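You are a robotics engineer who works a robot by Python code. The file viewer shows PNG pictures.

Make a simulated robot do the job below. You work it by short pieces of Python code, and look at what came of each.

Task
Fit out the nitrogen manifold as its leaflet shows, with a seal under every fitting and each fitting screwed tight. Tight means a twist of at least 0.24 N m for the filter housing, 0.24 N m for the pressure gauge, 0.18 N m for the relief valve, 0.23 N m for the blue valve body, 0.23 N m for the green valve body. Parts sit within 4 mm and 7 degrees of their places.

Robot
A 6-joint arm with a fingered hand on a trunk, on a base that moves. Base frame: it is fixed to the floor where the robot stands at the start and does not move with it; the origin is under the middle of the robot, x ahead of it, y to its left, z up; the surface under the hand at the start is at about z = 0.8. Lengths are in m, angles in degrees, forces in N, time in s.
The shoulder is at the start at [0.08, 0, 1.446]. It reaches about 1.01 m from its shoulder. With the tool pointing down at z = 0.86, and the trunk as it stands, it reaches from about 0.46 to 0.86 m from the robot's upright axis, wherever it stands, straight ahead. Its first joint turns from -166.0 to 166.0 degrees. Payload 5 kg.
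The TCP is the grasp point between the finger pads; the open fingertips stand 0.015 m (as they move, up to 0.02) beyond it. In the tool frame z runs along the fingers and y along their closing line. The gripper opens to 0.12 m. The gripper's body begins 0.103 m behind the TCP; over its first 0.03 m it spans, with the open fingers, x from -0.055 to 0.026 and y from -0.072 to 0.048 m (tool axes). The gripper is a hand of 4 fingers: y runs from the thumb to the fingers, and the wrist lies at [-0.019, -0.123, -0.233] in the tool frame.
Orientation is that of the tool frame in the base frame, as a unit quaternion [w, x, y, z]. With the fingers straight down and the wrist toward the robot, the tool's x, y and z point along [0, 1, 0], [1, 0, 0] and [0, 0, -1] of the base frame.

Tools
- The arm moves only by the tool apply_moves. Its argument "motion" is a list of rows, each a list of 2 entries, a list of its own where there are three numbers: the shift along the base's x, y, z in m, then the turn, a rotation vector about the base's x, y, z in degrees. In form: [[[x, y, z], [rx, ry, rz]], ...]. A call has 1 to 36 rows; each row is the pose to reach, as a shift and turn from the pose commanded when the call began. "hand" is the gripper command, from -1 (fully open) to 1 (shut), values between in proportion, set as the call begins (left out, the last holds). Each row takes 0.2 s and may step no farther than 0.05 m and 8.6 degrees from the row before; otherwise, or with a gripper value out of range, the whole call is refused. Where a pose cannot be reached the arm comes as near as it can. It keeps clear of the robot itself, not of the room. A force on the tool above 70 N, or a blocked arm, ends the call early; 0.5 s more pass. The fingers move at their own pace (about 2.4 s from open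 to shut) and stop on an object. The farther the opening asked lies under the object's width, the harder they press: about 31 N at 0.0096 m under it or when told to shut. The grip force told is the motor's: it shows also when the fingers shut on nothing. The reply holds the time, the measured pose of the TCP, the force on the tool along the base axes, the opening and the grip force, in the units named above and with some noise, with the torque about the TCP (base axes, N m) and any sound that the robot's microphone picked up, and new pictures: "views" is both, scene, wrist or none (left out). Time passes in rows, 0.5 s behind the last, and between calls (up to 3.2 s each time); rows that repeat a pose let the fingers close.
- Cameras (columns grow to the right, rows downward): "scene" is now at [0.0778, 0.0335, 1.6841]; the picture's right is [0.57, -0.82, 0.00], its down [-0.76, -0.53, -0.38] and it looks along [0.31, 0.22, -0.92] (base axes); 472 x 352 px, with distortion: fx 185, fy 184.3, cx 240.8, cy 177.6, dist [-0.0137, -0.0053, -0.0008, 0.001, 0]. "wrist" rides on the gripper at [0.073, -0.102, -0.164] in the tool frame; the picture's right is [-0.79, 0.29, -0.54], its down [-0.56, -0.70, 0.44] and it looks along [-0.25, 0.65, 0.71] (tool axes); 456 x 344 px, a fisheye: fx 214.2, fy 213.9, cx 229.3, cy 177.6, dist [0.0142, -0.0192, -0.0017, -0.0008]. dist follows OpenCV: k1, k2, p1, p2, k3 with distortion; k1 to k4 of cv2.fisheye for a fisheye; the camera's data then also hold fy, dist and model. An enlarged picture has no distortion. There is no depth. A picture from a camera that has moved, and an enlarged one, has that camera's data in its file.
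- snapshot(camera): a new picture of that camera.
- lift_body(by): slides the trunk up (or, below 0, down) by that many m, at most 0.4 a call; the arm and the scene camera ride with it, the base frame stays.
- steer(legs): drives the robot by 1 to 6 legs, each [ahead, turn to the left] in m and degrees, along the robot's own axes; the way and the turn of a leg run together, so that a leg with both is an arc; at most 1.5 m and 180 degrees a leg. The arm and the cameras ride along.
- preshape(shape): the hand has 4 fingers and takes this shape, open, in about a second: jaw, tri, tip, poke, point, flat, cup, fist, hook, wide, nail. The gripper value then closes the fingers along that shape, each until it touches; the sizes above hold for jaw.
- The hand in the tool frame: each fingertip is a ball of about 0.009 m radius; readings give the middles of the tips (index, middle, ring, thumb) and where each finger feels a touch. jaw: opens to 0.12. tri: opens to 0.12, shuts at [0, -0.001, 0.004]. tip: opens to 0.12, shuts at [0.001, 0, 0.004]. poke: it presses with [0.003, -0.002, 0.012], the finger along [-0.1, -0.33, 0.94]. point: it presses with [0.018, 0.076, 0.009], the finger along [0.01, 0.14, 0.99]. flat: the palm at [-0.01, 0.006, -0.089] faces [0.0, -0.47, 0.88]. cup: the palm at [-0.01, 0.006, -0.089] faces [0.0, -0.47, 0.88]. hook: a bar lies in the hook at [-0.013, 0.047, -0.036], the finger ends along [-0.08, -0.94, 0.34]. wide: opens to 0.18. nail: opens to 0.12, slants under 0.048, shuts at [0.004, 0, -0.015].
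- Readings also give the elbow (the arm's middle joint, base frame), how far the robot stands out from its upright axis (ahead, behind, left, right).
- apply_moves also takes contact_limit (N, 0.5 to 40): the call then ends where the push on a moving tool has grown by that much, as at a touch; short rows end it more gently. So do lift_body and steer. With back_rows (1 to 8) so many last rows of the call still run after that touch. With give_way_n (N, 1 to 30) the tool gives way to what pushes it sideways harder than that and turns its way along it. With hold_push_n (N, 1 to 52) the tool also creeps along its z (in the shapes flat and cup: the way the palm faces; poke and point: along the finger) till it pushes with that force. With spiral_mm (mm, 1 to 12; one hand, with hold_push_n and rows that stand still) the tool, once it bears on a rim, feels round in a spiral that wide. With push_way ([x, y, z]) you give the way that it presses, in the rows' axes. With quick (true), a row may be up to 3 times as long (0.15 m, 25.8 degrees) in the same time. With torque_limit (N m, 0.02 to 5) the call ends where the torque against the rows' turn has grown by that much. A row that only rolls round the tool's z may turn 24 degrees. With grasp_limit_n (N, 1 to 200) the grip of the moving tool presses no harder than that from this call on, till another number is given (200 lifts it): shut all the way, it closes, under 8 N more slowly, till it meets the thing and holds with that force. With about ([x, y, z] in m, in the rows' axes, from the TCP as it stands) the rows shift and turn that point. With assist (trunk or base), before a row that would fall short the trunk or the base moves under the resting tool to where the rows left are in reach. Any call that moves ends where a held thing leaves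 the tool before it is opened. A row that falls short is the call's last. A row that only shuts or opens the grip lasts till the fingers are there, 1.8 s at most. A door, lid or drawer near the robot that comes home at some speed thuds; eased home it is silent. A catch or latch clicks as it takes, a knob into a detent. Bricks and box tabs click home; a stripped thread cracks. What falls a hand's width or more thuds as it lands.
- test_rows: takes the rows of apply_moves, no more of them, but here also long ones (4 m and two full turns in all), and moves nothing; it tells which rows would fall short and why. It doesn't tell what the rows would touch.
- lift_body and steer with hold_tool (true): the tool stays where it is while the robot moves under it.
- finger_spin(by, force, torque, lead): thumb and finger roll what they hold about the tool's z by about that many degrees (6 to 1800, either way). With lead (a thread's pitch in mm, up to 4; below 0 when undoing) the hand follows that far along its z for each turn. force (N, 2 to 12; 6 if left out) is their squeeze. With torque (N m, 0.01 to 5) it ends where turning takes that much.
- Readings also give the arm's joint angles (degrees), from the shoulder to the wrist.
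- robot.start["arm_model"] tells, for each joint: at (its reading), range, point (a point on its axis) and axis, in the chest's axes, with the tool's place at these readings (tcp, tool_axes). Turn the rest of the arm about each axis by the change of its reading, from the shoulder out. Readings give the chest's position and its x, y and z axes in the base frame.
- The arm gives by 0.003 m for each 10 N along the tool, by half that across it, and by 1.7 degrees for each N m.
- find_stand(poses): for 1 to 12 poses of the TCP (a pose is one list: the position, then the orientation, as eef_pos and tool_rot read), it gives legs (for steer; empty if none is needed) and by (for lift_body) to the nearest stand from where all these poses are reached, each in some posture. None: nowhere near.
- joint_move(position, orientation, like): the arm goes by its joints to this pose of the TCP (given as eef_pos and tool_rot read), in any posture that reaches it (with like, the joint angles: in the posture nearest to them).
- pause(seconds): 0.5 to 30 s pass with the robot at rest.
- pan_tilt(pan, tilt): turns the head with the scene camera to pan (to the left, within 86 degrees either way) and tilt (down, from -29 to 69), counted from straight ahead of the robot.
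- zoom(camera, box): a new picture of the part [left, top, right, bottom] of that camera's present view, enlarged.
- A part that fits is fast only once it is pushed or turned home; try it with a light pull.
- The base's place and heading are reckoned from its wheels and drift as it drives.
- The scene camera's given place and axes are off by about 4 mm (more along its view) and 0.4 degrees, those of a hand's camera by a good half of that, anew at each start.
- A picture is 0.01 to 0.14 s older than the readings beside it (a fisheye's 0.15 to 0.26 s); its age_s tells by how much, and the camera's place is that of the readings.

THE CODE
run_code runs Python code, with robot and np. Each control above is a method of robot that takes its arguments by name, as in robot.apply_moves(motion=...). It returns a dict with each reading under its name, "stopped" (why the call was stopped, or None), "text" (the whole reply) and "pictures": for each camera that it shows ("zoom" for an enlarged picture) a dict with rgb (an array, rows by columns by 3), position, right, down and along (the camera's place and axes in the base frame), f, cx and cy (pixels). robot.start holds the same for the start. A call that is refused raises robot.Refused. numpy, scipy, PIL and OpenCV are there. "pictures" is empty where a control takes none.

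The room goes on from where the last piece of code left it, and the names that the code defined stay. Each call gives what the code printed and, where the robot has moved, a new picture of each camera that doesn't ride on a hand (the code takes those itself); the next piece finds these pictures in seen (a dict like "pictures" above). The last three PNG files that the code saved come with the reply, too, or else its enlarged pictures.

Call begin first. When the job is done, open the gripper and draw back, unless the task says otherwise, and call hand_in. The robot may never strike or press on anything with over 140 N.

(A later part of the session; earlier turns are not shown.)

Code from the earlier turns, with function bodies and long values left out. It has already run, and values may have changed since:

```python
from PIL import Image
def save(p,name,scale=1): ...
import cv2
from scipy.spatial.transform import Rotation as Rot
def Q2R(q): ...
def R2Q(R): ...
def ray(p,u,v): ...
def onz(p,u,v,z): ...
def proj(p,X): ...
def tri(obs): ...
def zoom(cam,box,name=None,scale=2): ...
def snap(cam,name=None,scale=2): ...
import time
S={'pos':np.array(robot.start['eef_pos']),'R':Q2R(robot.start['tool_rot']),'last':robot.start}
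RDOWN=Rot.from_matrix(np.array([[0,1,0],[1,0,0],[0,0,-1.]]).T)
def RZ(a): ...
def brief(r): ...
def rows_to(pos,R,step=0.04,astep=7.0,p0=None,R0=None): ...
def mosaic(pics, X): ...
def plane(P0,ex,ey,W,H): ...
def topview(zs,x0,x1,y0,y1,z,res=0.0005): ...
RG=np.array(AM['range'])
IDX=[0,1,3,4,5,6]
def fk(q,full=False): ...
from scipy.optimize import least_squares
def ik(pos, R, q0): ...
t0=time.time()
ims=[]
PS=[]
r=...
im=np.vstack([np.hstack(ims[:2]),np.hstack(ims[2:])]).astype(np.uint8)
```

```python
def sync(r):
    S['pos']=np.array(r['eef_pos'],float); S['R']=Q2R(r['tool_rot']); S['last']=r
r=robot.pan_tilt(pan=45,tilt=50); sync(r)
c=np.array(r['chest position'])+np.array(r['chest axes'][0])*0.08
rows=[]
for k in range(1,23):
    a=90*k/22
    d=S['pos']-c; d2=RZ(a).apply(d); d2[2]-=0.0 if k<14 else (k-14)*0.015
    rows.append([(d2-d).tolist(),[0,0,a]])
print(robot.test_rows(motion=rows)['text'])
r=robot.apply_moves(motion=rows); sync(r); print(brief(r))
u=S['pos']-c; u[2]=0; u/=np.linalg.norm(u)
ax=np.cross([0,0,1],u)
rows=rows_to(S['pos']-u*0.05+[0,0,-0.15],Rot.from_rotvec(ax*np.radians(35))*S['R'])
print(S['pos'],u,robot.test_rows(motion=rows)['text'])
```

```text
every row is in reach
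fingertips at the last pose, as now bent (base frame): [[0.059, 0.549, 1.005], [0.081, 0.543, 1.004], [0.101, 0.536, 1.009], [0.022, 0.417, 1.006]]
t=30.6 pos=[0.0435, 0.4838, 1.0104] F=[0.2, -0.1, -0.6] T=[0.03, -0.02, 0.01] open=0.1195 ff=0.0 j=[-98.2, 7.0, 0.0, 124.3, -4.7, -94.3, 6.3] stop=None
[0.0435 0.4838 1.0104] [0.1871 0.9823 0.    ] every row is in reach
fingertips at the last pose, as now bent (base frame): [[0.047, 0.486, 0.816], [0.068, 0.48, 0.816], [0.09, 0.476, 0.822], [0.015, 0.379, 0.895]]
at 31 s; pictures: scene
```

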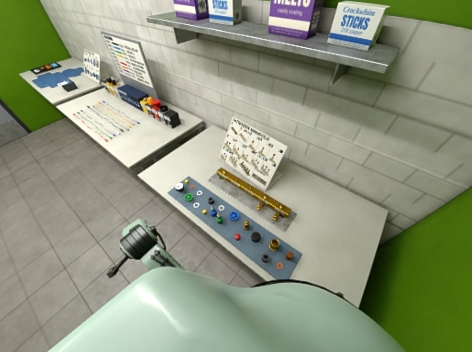

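```python
zs=[]
for x in range(160,310,40):
    for y in range(155,285,30):
        zs.append(zoom('scene',[x,y,x+56,y+42]))
Image.fromarray(topview(zs,0.12,0.72,-0.25,0.8,0.8,0.0006)).save('top.png')
r=robot.apply_moves(motion=rows); sync(r); print(brief(r))
w=snap('wrist','w.png')
```

```text
t=32.1 pos=[0.0328, 0.4333, 0.8583] F=[0.3, 0.4, -0.2] T=[-0.01, -0.03, 0.02] open=0.1195 ff=0.2 j=[-98.3, 14.3, 0.0, 92.5, -5.1, -105.0, 5.4] stop=None
at 32 s; pictures: scene, top.png, w.png
```

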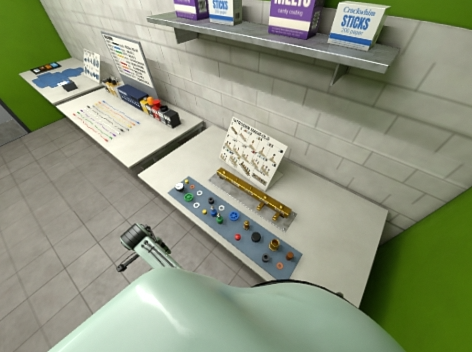

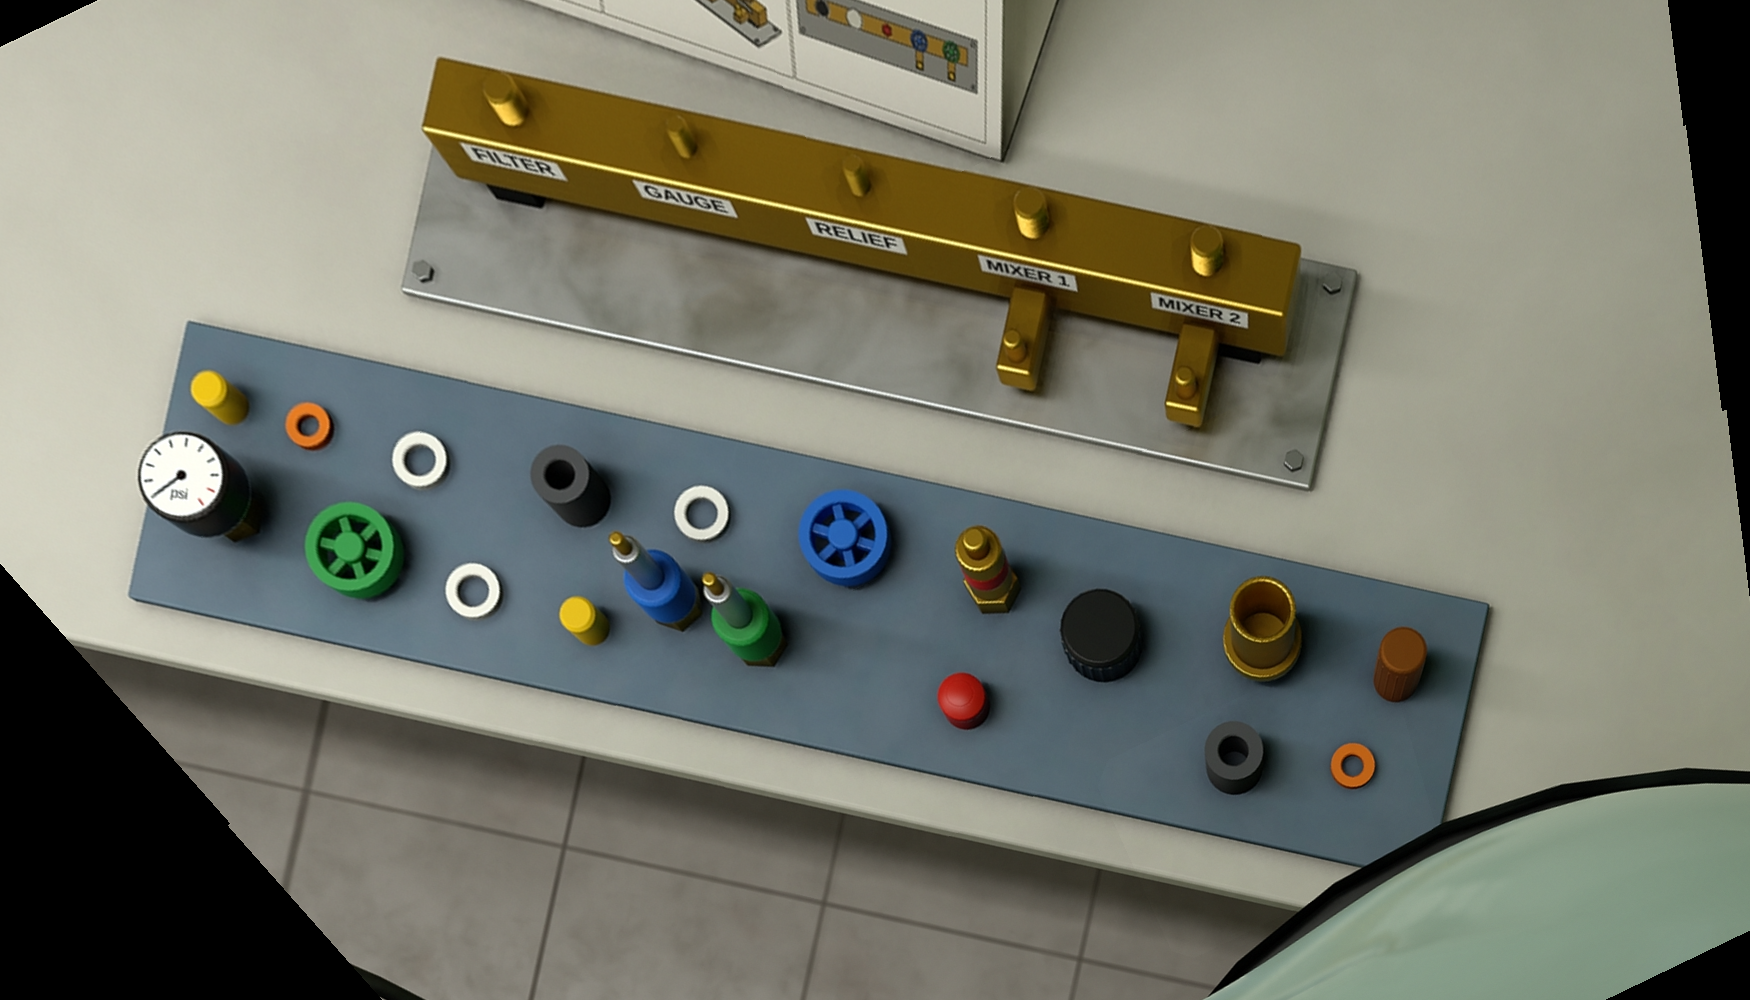

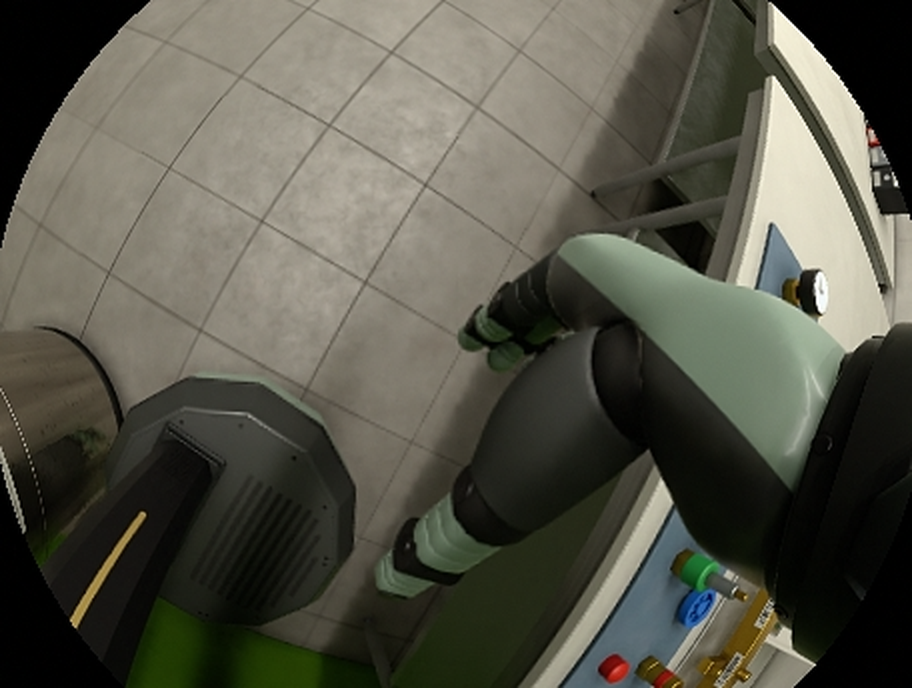

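```python
pts=np.array([onz(w,u/2,v/2,0.0)[:2] for u,v in [(36,326),(60,331),(85,347),(105,373),(117,400),(122,420)]])
print(pts)
A=np.c_[2*pts,np.ones(len(pts))]; s=np.linalg.lstsq(A,(pts**2).sum(1),rcond=None)[0]; print(s[:2],np.sqrt(s[2]+s[0]**2+s[1]**2))
for u,v in [(160,598),(250,628),(370,662)]: print('wall',onz(w,u/2,v/2,0))
for u,v in [(392,680),(595,192)]: print('leg',onz(w,u/2,v/2,0))
for u,v in [(420,650),(480,570)]: print('shelf',onz(w,u/2,v/2,0.25))
for u,v in [(195,378),(260,380),(320,425),(354,490),(345,560),(305,605),(130,415)]: print('base',onz(w,u/2,v/2,0.2),np.linalg.norm(onz(w,u/2,v/2,0.2)[:2]-[-0.1247,0.025]))
zoom('wrist',[0,140,190,330],'a.png')
```

```text
[[-0.7952  0.2469]
 [-0.7022  0.2585]
 [-0.6077  0.2431]
 [-0.5306  0.1983]
 [-0.4816  0.1429]
 [-0.4583  0.0972]]
[-0.7052 -0.0085] 0.26949747392467227
wall [-0.3112 -0.4122  0.    ]
wall [-0.0317 -0.4379  0.    ]
wall [ 0.355  -0.5173  0.    ]
leg [ 0.4486 -0.6032  0.    ]
leg [0.6269 1.1094 0.    ]
shelf [ 0.3748 -0.2301  0.25  ]
shelf [0.4544 0.0261 0.25  ]
base [-0.2369  0.299   0.2   ] 0.2960888907178861
base [-0.1075  0.3321  0.2   ] 0.3075464341396176
base [0.0305 0.2768 0.2   ] 0.29579494170473314
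base [0.1324 0.157  0.2   ] 0.2889873966734236
base [ 0.1515 -0.0151  0.2   ] 0.2790576592972371
base [ 0.0848 -0.1593  0.2   ] 0.279009675967969
base [-0.3629  0.1845  0.2   ] 0.2867337058638159
at 32 s; pictures: a.png
```

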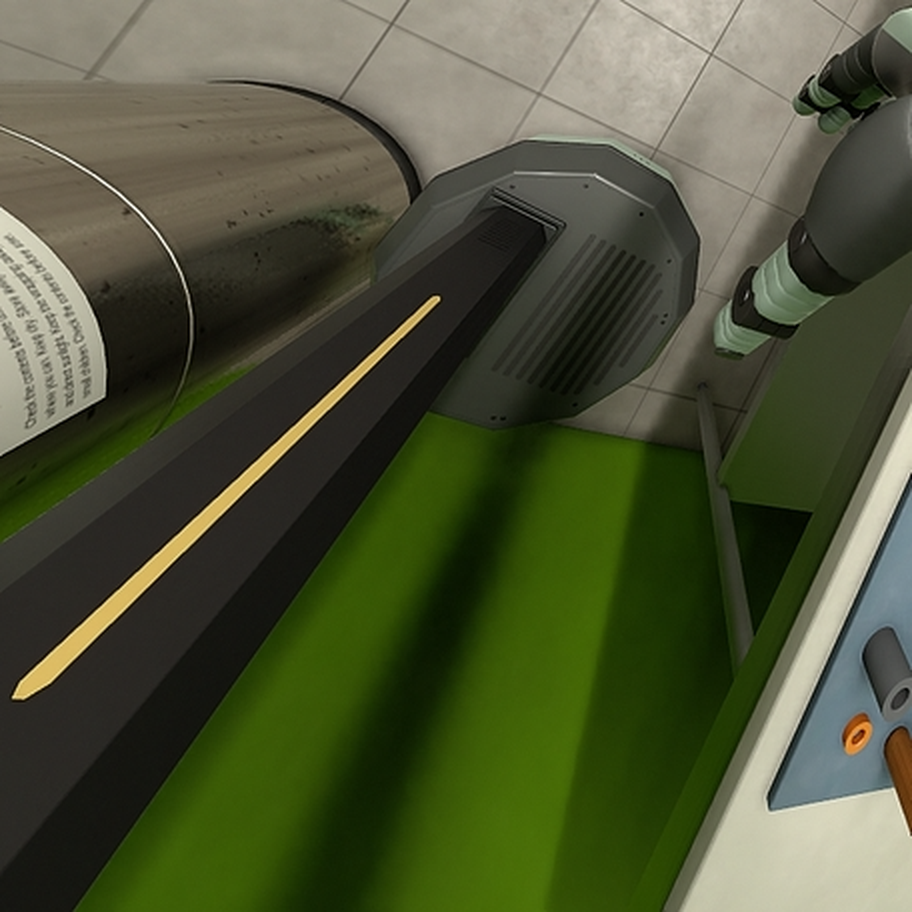

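```python
def mv(pos=None,R=None,step=0.04,astep=7.0,extra=0,quiet=False,**kw):
    pos=S['pos'].copy() if pos is None else np.array(pos,float); R=S['R'] if R is None else R
    rows=rows_to(pos,R,step,astep); rows+= [rows[-1]]*extra
    assert len(rows)<=36, len(rows)
    r=robot.apply_moves(motion=rows,**kw); S['last']=r
    short=[k for k in r if 'out of reach' in k]
    if r['stopped'] or short or 'commanded pose is now' in r['text']: sync(r); print('!!',r['stopped'],[r[k] for k in short])
    else: S['pos']=pos; S['R']=R
    if not quiet: print(brief(r))
    return r
r=mv([0.0435,0.4838,1.06],RZ(90-19.1)*RDOWN)
rows=[]
for k in range(1,22):
    a=-82*k/21
    d=S['pos']-c; d2=RZ(a).apply(d)
    rows.append([(d2-d).tolist(),[0,0,a]])
print(robot.test_rows(motion=rows)['text'])
r=robot.apply_moves(motion=rows); sync(r); print(brief(r))
r=robot.steer(legs=[[0.09,10]]); print(r['robot x, y, heading'],r['stopped'])
if not r['stopped']:
    r=robot.steer(legs=[[0,92]]); print(r['robot x, y, heading'],r['stopped'])
sync(r)
```

```text
t=33.7 pos=[0.0457, 0.4837, 1.0607] F=[-0.4, 0.3, 0.7] T=[0.01, 0.0, -0.03] open=0.1195 ff=0.2 j=[-97.7, 12.0, 0.0, 128.3, -4.5, -103.1, 4.8] stop=None
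every row is in reach
fingertips at the last pose, as now bent (base frame): [[0.516, -0.031, 1.057], [0.513, -0.053, 1.055], [0.509, -0.075, 1.06], [0.38, -0.013, 1.057]]
t=38.5 pos=[0.4464, -0.0276, 1.0609] F=[0.3, 0.4, -0.2] T=[0.01, 0.02, 0.01] open=0.1195 ff=0.1 j=[-16.0, 12.2, 0.0, 128.1, -4.7, -103.3, 5.4] stop=None
[-0.0365, -0.002, -9.4] None
[-0.0363, 0.0007, 85.7] None
at 45 s; pictures: scene
```

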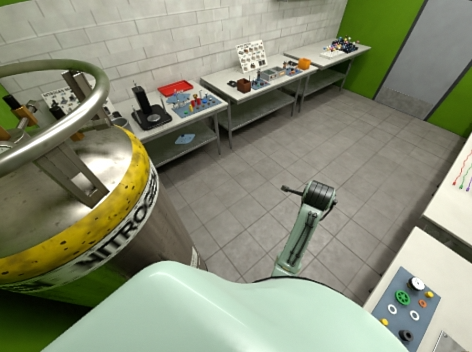

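```python
r=robot.steer(legs=[[0.39,0]]); print(r['robot x, y, heading'],r['stopped'])
h=r['robot x, y, heading'][2]
r=robot.steer(legs=[[0,(-11.5-h)*0.96]]); print(r['robot x, y, heading'],r['stopped'])
h=r['robot x, y, heading'][2]
r=robot.steer(legs=[[-0.12,(-11.5-h)]]); print(r['robot x, y, heading'],r['stopped'])
r=robot.pan_tilt(pan=0,tilt=50); sync(r); print(r['text'])
```

```text
[-0.0073, 0.3763, 84.6] None
[-0.0077, 0.3794, -7.2] None
[-0.1181, 0.4021, -11.9] None
time_s: 55.9
eef_pos: [0.451, 0.423, 1.0608]
tool_rot: [0.002, 0.728, 0.685, 0.003]
contact_force: [-0.2, -0.2, -0.6]
wrist_torque: [-0.01, 0.02, -0.04]
opening: 0.1195
finger_force: 0.0
shape: jaw
fingertips: [[0.008, 0.0675, 0.004], [-0.0143, 0.0699, 0.004], [-0.0358, 0.0697, -0.0003], [-0.0002, -0.0695, 0.0018]]
joint angles: [-16.1, 12.1, 0.0, 128.1, -4.9, -103.0, 5.4]
elbow: [0.0772, 0.391, 1.055]
trunk travel left (down, up): [-0.725, 0.115]
robot x, y, heading: [-0.118, 0.4021, -11.9]
stands out: [0.65, 0.296, 0.338, 0.338]
chest position: [-0.123, 0.3984, 1.4464]
chest axes: [[0.9793, -0.2022, 0.0001], [0.2022, 0.9793, 0.0], [0.0, 0.0001, 1.0]]
head pan, tilt: [0.0, 49.9]
stops so far: 1
at 56 s; pictures: scene
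```

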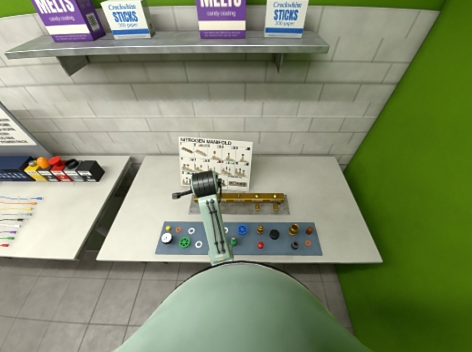

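```python
O=np.array([-0.123,0.3984,0]); RH=RZ(-11.66)
def locp(p):
    q=dict(p); q['position']=RH.inv().apply(np.array(p['position'],float)-O)
    for k in('right','down','along'): q[k]=RH.inv().apply(np.array(p[k],float))
    return q
def mpos(r): return RH.inv().apply(np.array(r['eef_pos'],float)-O)
def mrot(r): return RH.inv()*Q2R(r['tool_rot'])
def mF(r): return RH.inv().apply(np.array(r['contact_force'],float))
def mT(r): return RH.inv().apply(np.array(r['wrist_torque'],float))
def ypr(R):
    D=R*RDOWN.inv(); z=R.apply([0,0,1]); y=R.apply([0,1,0])
    return np.degrees([np.arctan2(y[1],y[0]),z[0],z[1]])
def sync(r):
    S['pos']=mpos(r); S['R']=mrot(r); S['last']=r
STD={'stopped','text','time_s','eef_pos','tool_rot','contact_force','wrist_torque','opening','finger_force','shape','fingertips','joint angles','elbow','trunk travel left (down, up)','robot x, y, heading','stands out','chest position','chest axes','head pan, tilt','pictures','stops so far'}
def brief(r):
    ex={k:r[k] for k in r if k not in STD}
    return f"t={r['time_s']} p={mpos(r)} ypr={ypr(mrot(r)).round(1)} F={mF(r).round(1)} T={mT(r).round(2)} op={r['opening']} ff={r['finger_force']} stop={r['stopped']} {ex if ex else ''}"
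def wrows(rows): return [[RH.apply(a).tolist(),RH.apply(b).tolist()] for a,b in rows]
def am(rows,quiet=False,**kw):
    for k in('about','push_way'):
        if k in kw: kw[k]=RH.apply(kw[k]).tolist()
    r=robot.apply_moves(motion=wrows(rows),**kw); S['last']=r
    short=[k for k in r if 'out of reach' in k]
    if r['stopped'] or short or 'commanded pose is now' in r['text'] or any(k in kw for k in('hold_push_n','give_way_n','about')): sync(r)
    else: S['pos']=S['pos']+np.array(rows[-1][0]); S['R']=Rot.from_rotvec(rows[-1][1],degrees=True)*S['R']
    if not quiet or short: print(brief(r))
    return r
def mv(pos=None,R=None,step=0.04,astep=7.0,extra=0,quiet=False,**kw):
    pos=S['pos'].copy() if pos is None else np.array(pos,float); R=S['R'] if R is None else R
    if not hasattr(R,'as_quat'): R=RZ(R)*RDOWN
    rows=rows_to(pos,R,step,astep); rows+= [rows[-1]]*extra
    assert len(rows)<=36, len(rows)
    return am(rows,quiet,**kw)
def test(pos,R):
    if not hasattr(R,'as_quat'): R=RZ(R)*RDOWN
    return robot.test_rows(motion=wrows(rows_to(pos,R)))['text'].split('\n')[0]
def zoom(cam,box,name=None,scale=2):
    p=locp(robot.zoom(camera=cam,box=[int(round(b)) for b in box])['pictures']['zoom'])
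    if name: save(p,name,scale)
    return p
def snap(cam,name=None,scale=2):
    p=locp(robot.snapshot(camera=cam)['pictures'][cam])
    if name: save(p,name,scale)
    return p
def sheet(ims,name,cols=3,scale=1.0):
    ims=[np.array(i['rgb'] if isinstance(i,dict) else i).astype(np.uint8) for i in ims]
    h=max(i.shape[0] for i in ims); w_=max(i.shape[1] for i in ims); rows=(len(ims)+cols-1)//cols
    out=np.zeros((rows*h,min(cols,len(ims))*w_,3),np.uint8)
    for k,i in enumerate(ims): out[k//cols*h:k//cols*h+i.shape[0],k%cols*w_:k%cols*w_+i.shape[1]]=i
    im=Image.fromarray(out)
    if scale!=1: im=im.resize((int(im.width*scale),int(im.height*scale)),Image.LANCZOS)
    im.save(name)
sync(r); print(brief(r))
mv([0.56,0.0,1.0],0)
ims=[];FT={}
for sh in('tip','nail','tri'):
    r=robot.preshape(shape=sh); print(sh,r['opening'],r['fingertips'])
    for h in(0.0,0.5,0.8):
        r=mv(hand=h,extra=3,quiet=True); print('  ',h,r['opening'],r['fingertips']); FT[sh,h]=r
        ims.append(zoom('wrist',[150,90,350,290]))
sheet(ims,'a.png')
for i in range(4): p_=snap('wrist'); print(p_['position'],p_['along'])
```

```text
t=55.9 p=[0.5572 0.1401 1.0608] ypr=[8.2 0.4 0.1] F=[-0.2 -0.2 -0.6] T=[-0.01  0.02 -0.04] op=0.1195 ff=0.0 stop=None 
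t=57.3 p=[0.5577 0.0001 0.9985] ypr=[-0.3 -0.   0.2] F=[-0.1  0.4 -1. ] T=[-0.    0.02 -0.01] op=0.1195 ff=0.1 stop=None {"joints allow a turn about the tool's z of": [70.0, -70.0]}
tip 0.116 [[0.0019, 0.0628, 0.0051], [-0.0115, -0.0035, -0.0504], [-0.0332, -0.008, -0.0635], [0.0001, -0.0706, 0.0024]]
   0.0 0.0594 [[0.0002, 0.0386, 0.0058], [-0.0107, -0.0044, -0.0547], [-0.0332, -0.0091, -0.065], [-0.0002, -0.0406, 0.0033]]
   0.5 0.0309 [[0.0005, 0.0235, 0.0042], [-0.0107, -0.0044, -0.0547], [-0.0329, -0.0083, -0.066], [0.0006, -0.0253, 0.0031]]
   0.8 0.0135 [[0.002, 0.0151, 0.0056], [-0.0104, -0.0036, -0.0562], [-0.0329, -0.0083, -0.066], [0.0004, -0.0163, 0.0032]]
nail 0.1128 [[0.0009, 0.0681, 0.002], [-0.0104, -0.0036, -0.0562], [-0.0329, -0.0083, -0.066], [-0.0002, -0.0689, 0.003]]
   0.0 0.0593 [[0.0012, 0.0383, -0.0055], [-0.0112, -0.0039, -0.0544], [-0.0331, -0.0076, -0.065], [0.0004, -0.0397, -0.006]]
   0.5 0.0294 [[0.0026, 0.0235, -0.0139], [-0.0112, -0.0039, -0.0544], [-0.0331, -0.0076, -0.065], [0.0027, -0.0252, -0.0165]]
   0.8 0.0131 [[0.0047, 0.016, -0.015], [-0.0112, -0.0039, -0.0544], [-0.0331, -0.0076, -0.065], [0.0023, -0.0163, -0.0177]]
tri 0.1098 [[0.01, 0.0676, 0.0038], [-0.0114, 0.0605, 0.0049], [-0.0331, -0.0076, -0.065], [0.0008, -0.0672, 0.0037]]
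   0.0 0.0601 [[0.0109, 0.0386, 0.0052], [-0.0113, 0.039, 0.0053], [-0.0337, -0.0079, -0.066], [-0.0003, -0.0402, 0.0032]]
   0.5 0.0286 [[0.011, 0.0238, 0.0046], [-0.0115, 0.0242, 0.0054], [-0.0337, -0.0079, -0.066], [0.0008, -0.0255, 0.0042]]
   0.8 0.0102 [[0.0105, 0.0154, 0.0045], [-0.0109, 0.0154, 0.005], [-0.0339, -0.0085, -0.0657], [0.0002, -0.0168, 0.0035]]
[0.4568 0.0739 1.1629] [ 0.6533 -0.2542 -0.7133]
[0.4568 0.0739 1.1629] [ 0.6533 -0.2542 -0.7133]
[0.4568 0.0739 1.1629] [ 0.6533 -0.2542 -0.7133]
[0.4568 0.0739 1.1629] [ 0.6533 -0.2542 -0.7133]
at 79 s; pictures: scene, a.png
```

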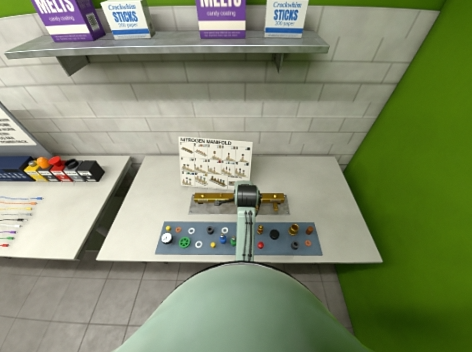

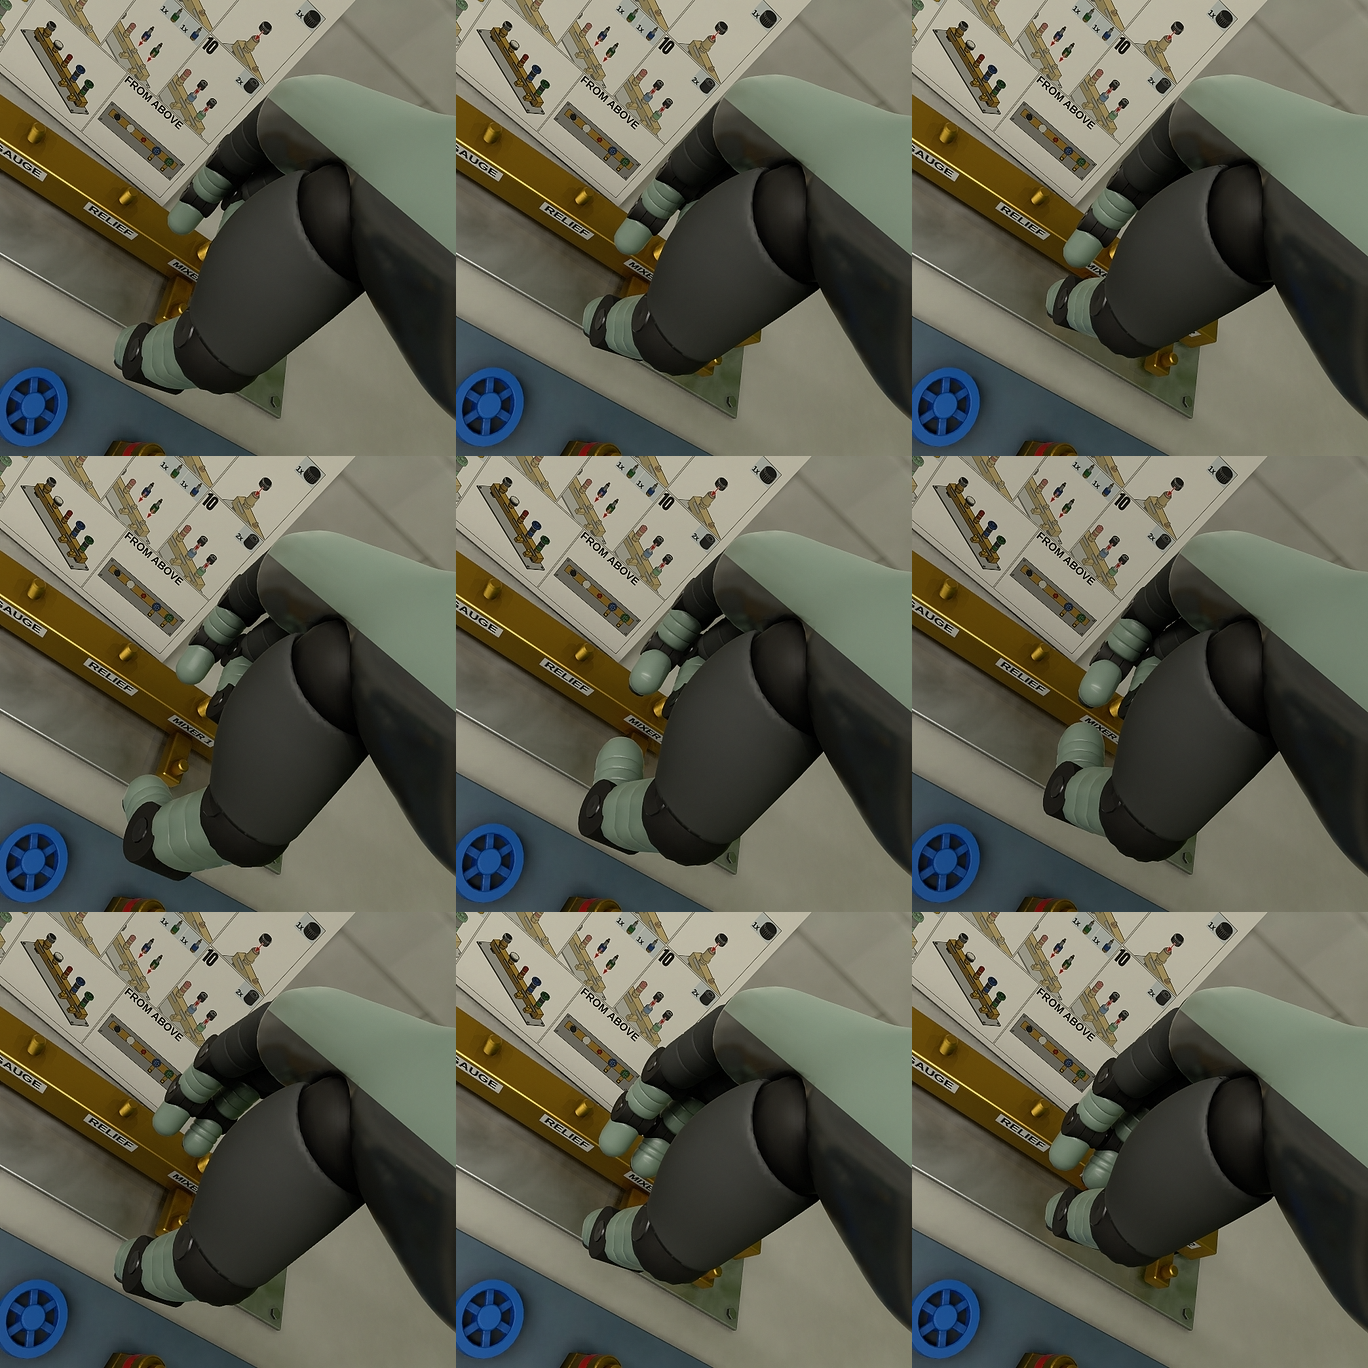

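```python
r=robot.preshape(shape='tip'); mv(hand=0.3,quiet=True)
def goto_polar(d,az,z,yaw,**kw):
    return mv([0.08+d*np.cos(np.radians(az)),d*np.sin(np.radians(az)),z],yaw,**kw)
mv([0.45,0.38,1.03],45); mv([0.2,0.55,1.03],80)
robot.pan_tilt(pan=0,tilt=58)
sc=snap('scene'); print(sc['position'])
def cover(cam,pts,w_=56,h_=42):
    s=snap(cam); uv=proj(s,pts); lo=uv.min(0)-4; hi=uv.max(0)+4; out=[]
    H,W,_=s['rgb'].shape
    for x in np.arange(max(lo[0],0),min(hi[0],W),w_*0.8):
        for y in np.arange(max(lo[1],0),min(hi[1],H),h_*0.8):
            x_=min(x,W-w_); y_=min(y,H-h_); out.append(zoom(cam,[x_,y_,x_+w_,y_+h_]))
    return out
ZS0=cover('scene',[[0.38,-0.45,0.8],[0.38,0.45,0.8],[0.8,-0.45,0.85],[0.8,0.45,0.85]])
def grid(im,x0,x1,y0,y1,res,st=0.05):
    im=im.copy()
    for x in np.arange(np.ceil(x0/st)*st,x1,st):
        v=int((x1-x)/res); cv2.line(im,(0,v),(12,v),(255,0,0),1); cv2.putText(im,f'{x:.2f}',(14,v+4),0,0.45,(255,0,0),1)
    for y in np.arange(np.ceil(y0/st)*st,y1,st):
        u=int((y1-y)/res); cv2.line(im,(u,0),(u,12),(255,0,0),1); cv2.putText(im,f'{y:.2f}',(u-15,26),0,0.45,(255,0,0),1)
    return im
Image.fromarray(grid(topview(ZS0,0.38,0.85,-0.45,0.45,0.8),0.38,0.85,-0.45,0.45,0.0005)).save('top.png')
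```

```text
t=84.3 p=[0.4509 0.377  1.0294] ypr=[44.7  0.2  0.3] F=[ 0.7  0.1 -0.1] T=[ 0.02 -0.01  0.02] op=0.0416 ff=0.1 stop=None {"joints allow a turn about the tool's z of": [60.0, -70.0]}
t=86.5 p=[0.1982 0.5482 1.0287] ypr=[80.1 -0.2 -0.1] F=[-0.2  0.5  0.8] T=[-0.    0.02  0.  ] op=0.0419 ff=0.1 stop=None {"joints allow a turn about the tool's z of": [70.0, -80.0]}
[ 0.1001 -0.0003  1.6946]
at 88 s; pictures: scene, top.png
```

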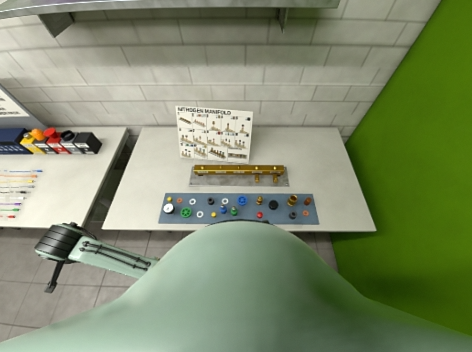

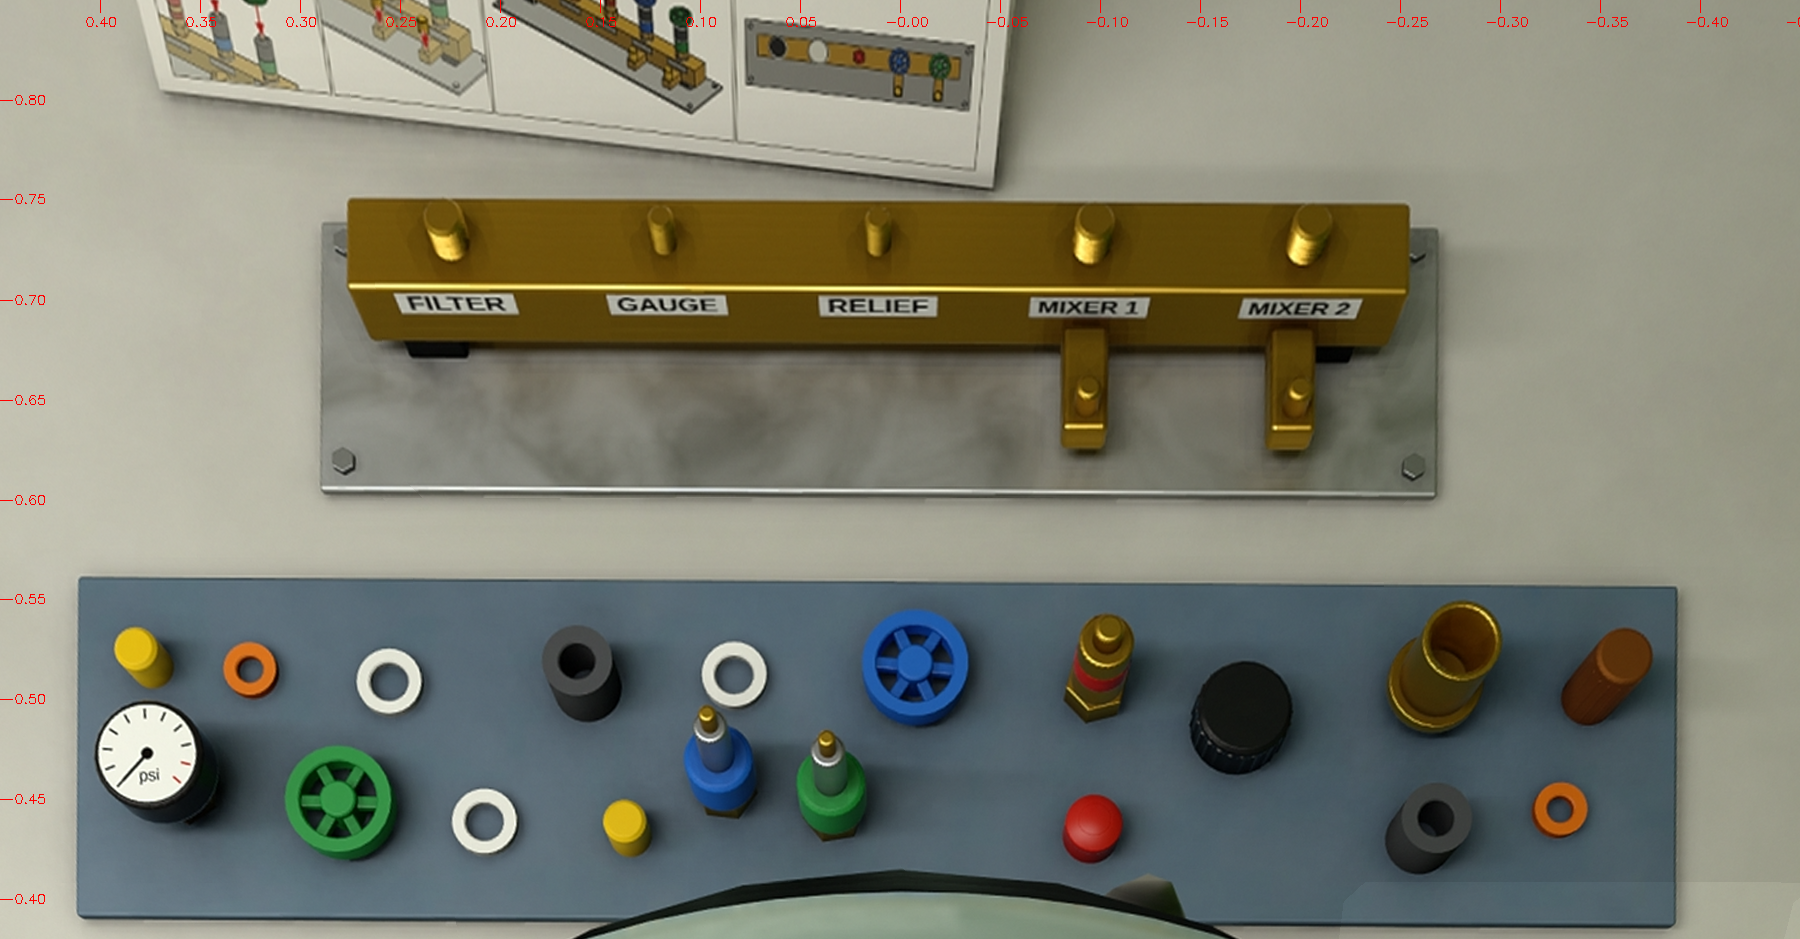

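```python
P0=dict(yA=(0.515,0.374),oA=(0.513,0.323),wA=(0.507,0.254),sA=(0.506,0.157),wB=(0.510,0.083),bw=(0.512,-0.007),rel=(0.505,-0.097),cap=(0.485,-0.169),hou=(0.497,-0.263),ele=(0.50,-0.343),gau=(0.452,0.357),gw=(0.444,0.277),wC=(0.437,0.207),yB=(0.432,0.135),bv=(0.455,0.088),gv=(0.445,0.034),red=(0.433,-0.095),sB=(0.430,-0.259),oB=(0.443,-0.328))
mv([0.45,0.33,0.97],30)
for pos,yaw in(([0.433,-0.095,0.815],0),([0.445,0.034,0.85],0),([0.445,0.034,0.85],70),([0.445,0.034,0.98],0),([0.445,0.034,0.98],60),([0.43,0.135,0.815],-45)):
    print(pos,yaw,test(pos,yaw))
def zat(cam,X,half=0.03,s=None,name=None,minpx=76):
    s=snap(cam) if s is None else s
    uv=proj(s,X)[0]; d=np.linalg.norm(np.array(X)-s['position']); hp=max(s['f']*half/d,minpx/2)
    H,W,_=s['rgb'].shape
    if cam=='scene': hx,hy=hp*W/H,hp
    else: hx=hy=hp
    u=np.clip(uv[0],hx,W-hx); v=np.clip(uv[1],hy,H-hy)
    p=zoom(cam,[u-hx,v-hy,u+hx,v+hy],name); p['r']=S['last']; return p
CAL=[]
def calview(X,yaw,tilt=(0,0),off=(0.03,0,0.11)):
    R=RZ(yaw)*Rot.from_rotvec([tilt[0],tilt[1],0],degrees=True)*RDOWN
    pos=np.array(X)-R.apply(off); pos[2]=max(pos[2],0.915)
    t=test(pos,R)
    if 'every row' not in t: print(yaw,tilt,t); return
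    mv(pos,R,extra=2,quiet=True); r=robot.pause(seconds=0.5); S['last']=r
    s=snap('wrist'); print(yaw,tilt,(mpos(r)-pos)*1000,(mrot(r).inv().apply(s['position']-mpos(r))))
    CAL.append(dict(r=r,s=s,z={k:zat('wrist',[*P0[k],0.805],0.025,s) for k in('wA','wC','oA')}))
X=[*P0['wA'],0.805]
for yaw in(30,60,90): calview(X,yaw)
sheet([c['z'][k] for c in CAL for k in c['z']],'a.png')
```

```text
t=90.0 p=[0.4495 0.3259 0.9675] ypr=[30.1  0.   0.1] F=[-0.3  0.   0.4] T=[-0.04 -0.03  0.02] op=0.0419 ff=0.0 stop=None {"joints allow a turn about the tool's z of": [60.0, -90.0]}
[0.433, -0.095, 0.815] 0 would fall short: row 7, 8, 9, 10, 11, 12 (row 7: the arm would meet the robot's body; short by 0.037 m and 2.0 degrees; the last pose is in reach with the trunk moved by -0.1 m; with assist the robot looks for a place from which the rows are in reach)
[0.445, 0.034, 0.85] 0 would fall short: row 6, 7, 8 (row 6: the arm would meet the robot's body; short by 0.007 m and 1.0 degrees; the last pose is in reach with the trunk moved by -0.1 m; with assist the robot looks for a place from which the rows are in reach)
[0.445, 0.034, 0.85] 70 every row is in reach
[0.445, 0.034, 0.98] 0 every row is in reach
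[0.445, 0.034, 0.98] 60 every row is in reach
[0.43, 0.135, 0.815] -45 every row is in reach
30 (0, 0) [-2.1208 -4.1296 -1.4   ] [ 0.0735 -0.1004 -0.1627]
60 (0, 0) [-0.2456 -0.7151 -0.4   ] [ 0.0744 -0.1018 -0.1631]
90 (0, 0) [ 0.0178 -0.8426 -0.5   ] [ 0.0733 -0.1011 -0.1638]
at 96 s; pictures: scene, a.png
```

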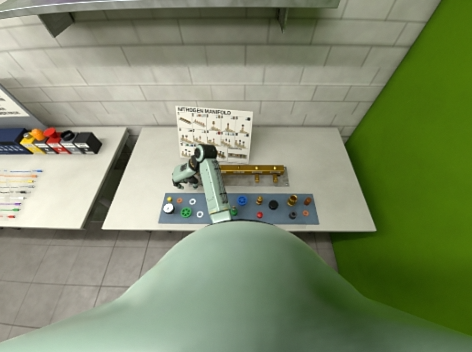

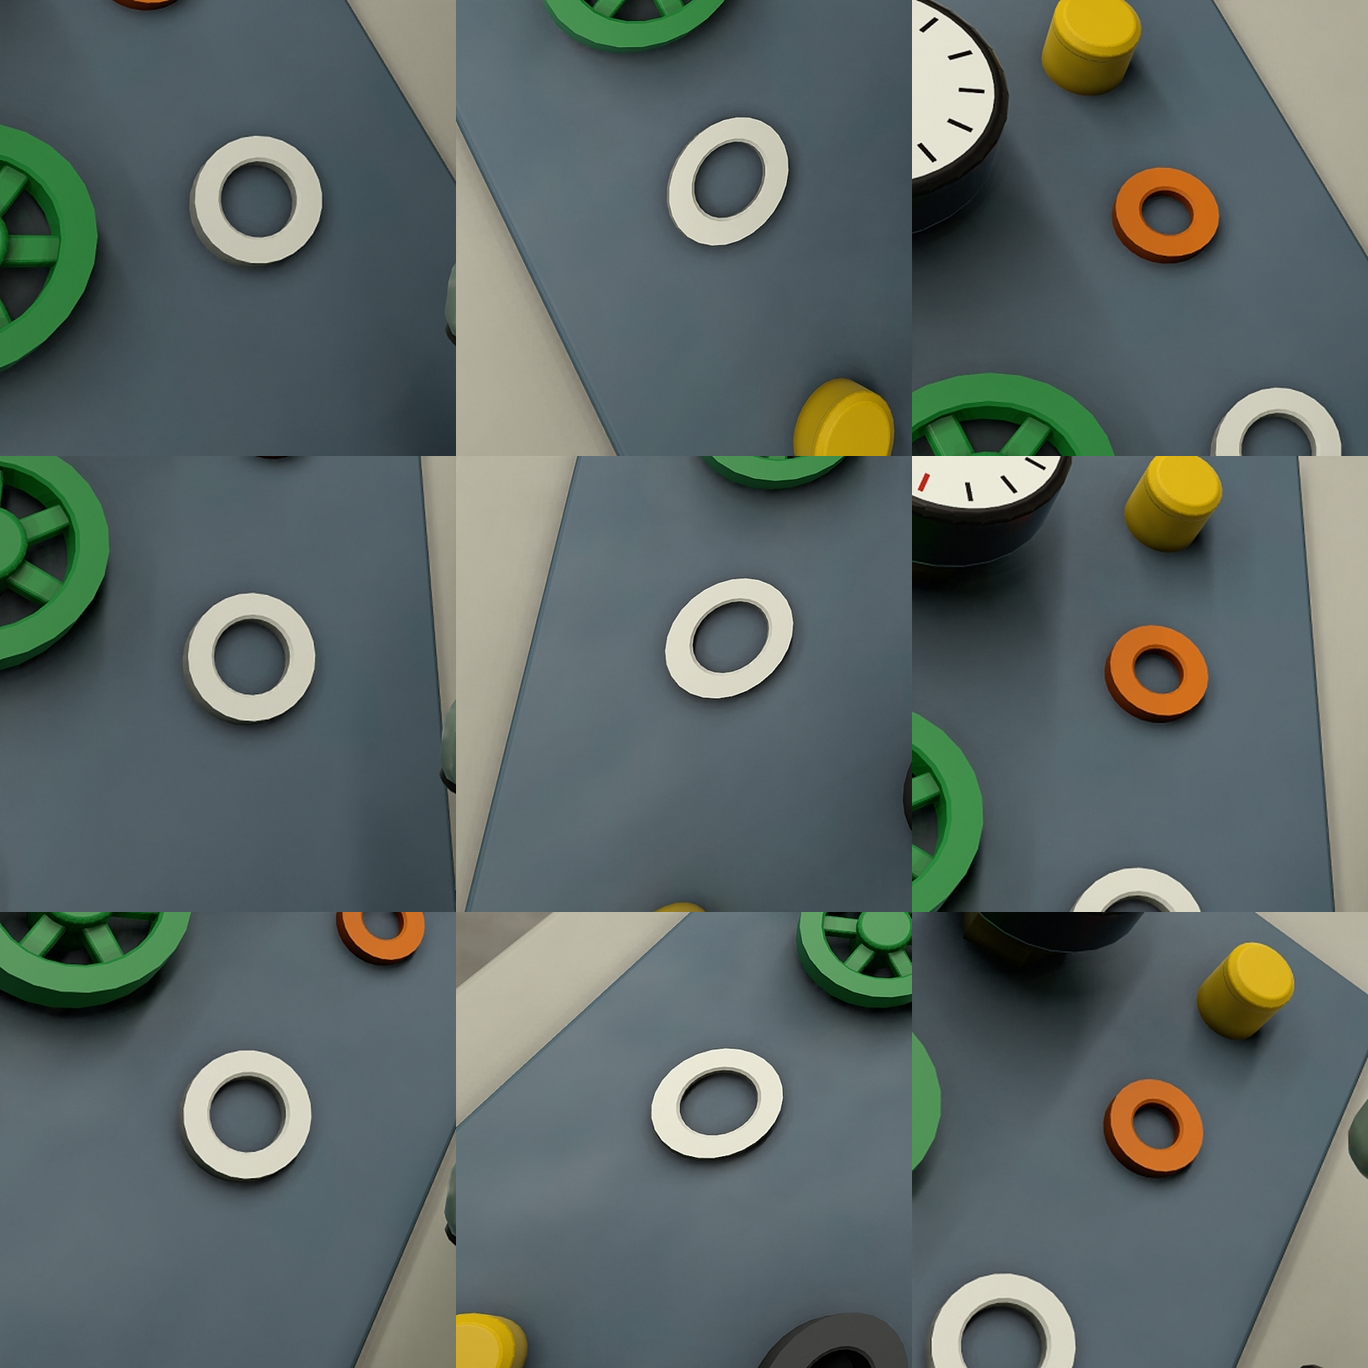

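```python
mv(S['pos']+[0,0,0.05],30,quiet=True)
r=robot.steer(legs=[[-0.04,0]]); print(r['robot x, y, heading'],r['chest position'],r['chest axes'],r['stopped'])
Oold=O.copy(); O=np.array([*r['chest position'][:2],0.]); sh=RH.inv().apply(Oold-O); print(sh)
P0={k:(v[0]+sh[0],v[1]+sh[1]) for k,v in P0.items()}
sync(r)
for i in range(8):
    r=robot.pause(seconds=0.5); s=snap('wrist'); print(mpos(r),ypr(mrot(r)).round(2),s['position'],s['along'],r['joint angles'],r['chest position'])
```

```text
[-0.1613, 0.4046, -12.0] [-0.1584, 0.404, 1.4458] [[0.9788, -0.2048, -0.0016], [0.2048, 0.9788, 0.0], [0.0016, -0.0003, 1.0]] None
[0.0358 0.0017 0.    ]
[0.5358 0.2544 0.9644] [29.89 -0.27  0.25] [0.4106 0.2667 1.1291] [ 0.6895  0.1085 -0.7161] [-26.0, 7.7, 0.0, 114.8, 2.6, -85.6, -3.4] [-0.1593, 0.4046, 1.4446]
[0.5355 0.2544 0.9646] [29.89 -0.27  0.25] [0.4103 0.2667 1.1292] [ 0.6896  0.1085 -0.716 ] [-26.0, 7.7, 0.0, 114.8, 2.6, -85.6, -3.4] [-0.1597, 0.4047, 1.4446]
[0.5354 0.2544 0.9646] [29.89 -0.27  0.25] [0.4101 0.2667 1.1293] [ 0.6897  0.1085 -0.7159] [-26.0, 7.7, 0.0, 114.8, 2.6, -85.6, -3.4] [-0.1591, 0.405, 1.4455]
[0.5354 0.2545 0.9647] [29.89 -0.27  0.25] [0.4101 0.2667 1.1293] [ 0.6897  0.1085 -0.7159] [-26.0, 7.7, 0.0, 114.8, 2.6, -85.6, -3.4] [-0.1591, 0.405, 1.4455]
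[0.5354 0.2545 0.9647] [29.89 -0.27  0.25] [0.4101 0.2667 1.1293] [ 0.6897  0.1085 -0.7159] [-26.0, 7.7, 0.0, 114.8, 2.6, -85.6, -3.4] [-0.1592, 0.405, 1.4455]
[0.5353 0.2544 0.9647] [29.89 -0.27  0.25] [0.4101 0.2667 1.1293] [ 0.6897  0.1085 -0.7159] [-26.0, 7.7, 0.0, 114.8, 2.6, -85.6, -3.4] [-0.1592, 0.405, 1.4455]
[0.5353 0.2544 0.9647] [29.89 -0.27  0.25] [0.4101 0.2667 1.1293] [ 0.6897  0.1085 -0.7159] [-26.0, 7.7, 0.0, 114.8, 2.6, -85.6, -3.4] [-0.1592, 0.405, 1.4455]
[0.5353 0.2544 0.9647] [29.89 -0.27  0.25] [0.4101 0.2667 1.1293] [ 0.6897  0.1085 -0.7159] [-26.0, 7.7, 0.0, 114.8, 2.6, -85.6, -3.4] [-0.1592, 0.405, 1.4455]
at 104 s; pictures: scene
```

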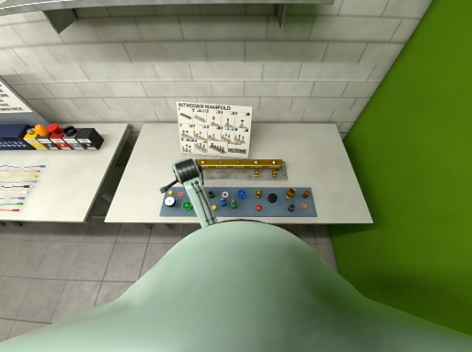

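```python
CAL=[]
X=[*P0['wA'],0.805]
for yaw,tilt in((30,(0,0)),(65,(0,0)),(100,(0,0)),(60,(0,15)),(30,(15,0)),(30,(0,-20)),(0,(0,0)),(0,(0,20)),(-25,(-15,0)),(-30,(0,0)),(-60,(0,0)),(-30,(15,-10)),(0,(0,0))):
    calview(X,yaw,tilt)
calview(X,20,(0,0),(0.06,0.05,0.2))
calview(X,20,(0,0),(0.12,0.0,0.11))
calview(X,20,(0,0),(0.06,0.10,0.11))
sheet([c['z'][k] for c in CAL for k in c['z']],'a.png',cols=9,scale=0.4)
```

```text
30 (0, 0) [-0.0657 -0.2339 -0.3   ] [ 0.0725 -0.102  -0.165 ]
65 (0, 0) [-1.1556 -0.5244  2.5   ] [ 0.0729 -0.0998 -0.1624]
100 (0, 0) [-2.1475 -0.7729  1.3   ] [ 0.0732 -0.1013 -0.164 ]
60 (0, 15) [-1.9264 -0.1124 -0.2   ] [ 0.0735 -0.1028 -0.1639]
30 (15, 0) [-1.4835 -0.4716  0.3   ] [ 0.0727 -0.1016 -0.1642]
30 (0, -20) [-2.0009 -0.6965  1.    ] [ 0.0716 -0.1021 -0.1638]
0 (0, 0) [-2.3305 -1.6154  1.4   ] [ 0.074  -0.1009 -0.163 ]
0 (0, 20) [-1.6361 -0.7537  0.7   ] [ 0.0722 -0.1001 -0.1649]
-25 (-15, 0) [-0.2026 -0.843  -0.4164] [ 0.0725 -0.1025 -0.164 ]
-30 (0, 0) [-1.7086  1.2006  1.2   ] [ 0.0715 -0.1005 -0.1629]
-60 (0, 0) [-1.9409 -0.9645  1.8   ] [ 0.0735 -0.1012 -0.1621]
-30 (15, -10) [-1.8024 -1.0653  1.6   ] [ 0.0743 -0.1023 -0.1634]
0 (0, 0) [-0.7526  0.1397  2.1   ] [ 0.0721 -0.1028 -0.1632]
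20 (0, 0) [-0.8093 -0.549   3.7   ] [ 0.0744 -0.1018 -0.1624]
20 (0, 0) [-1.9866 -3.127   1.3   ] [ 0.073  -0.1029 -0.163 ]
20 (0, 0) [-2.3233  0.2131  1.9   ] [ 0.0738 -0.1022 -0.1637]
at 136 s; pictures: scene, a.png
```

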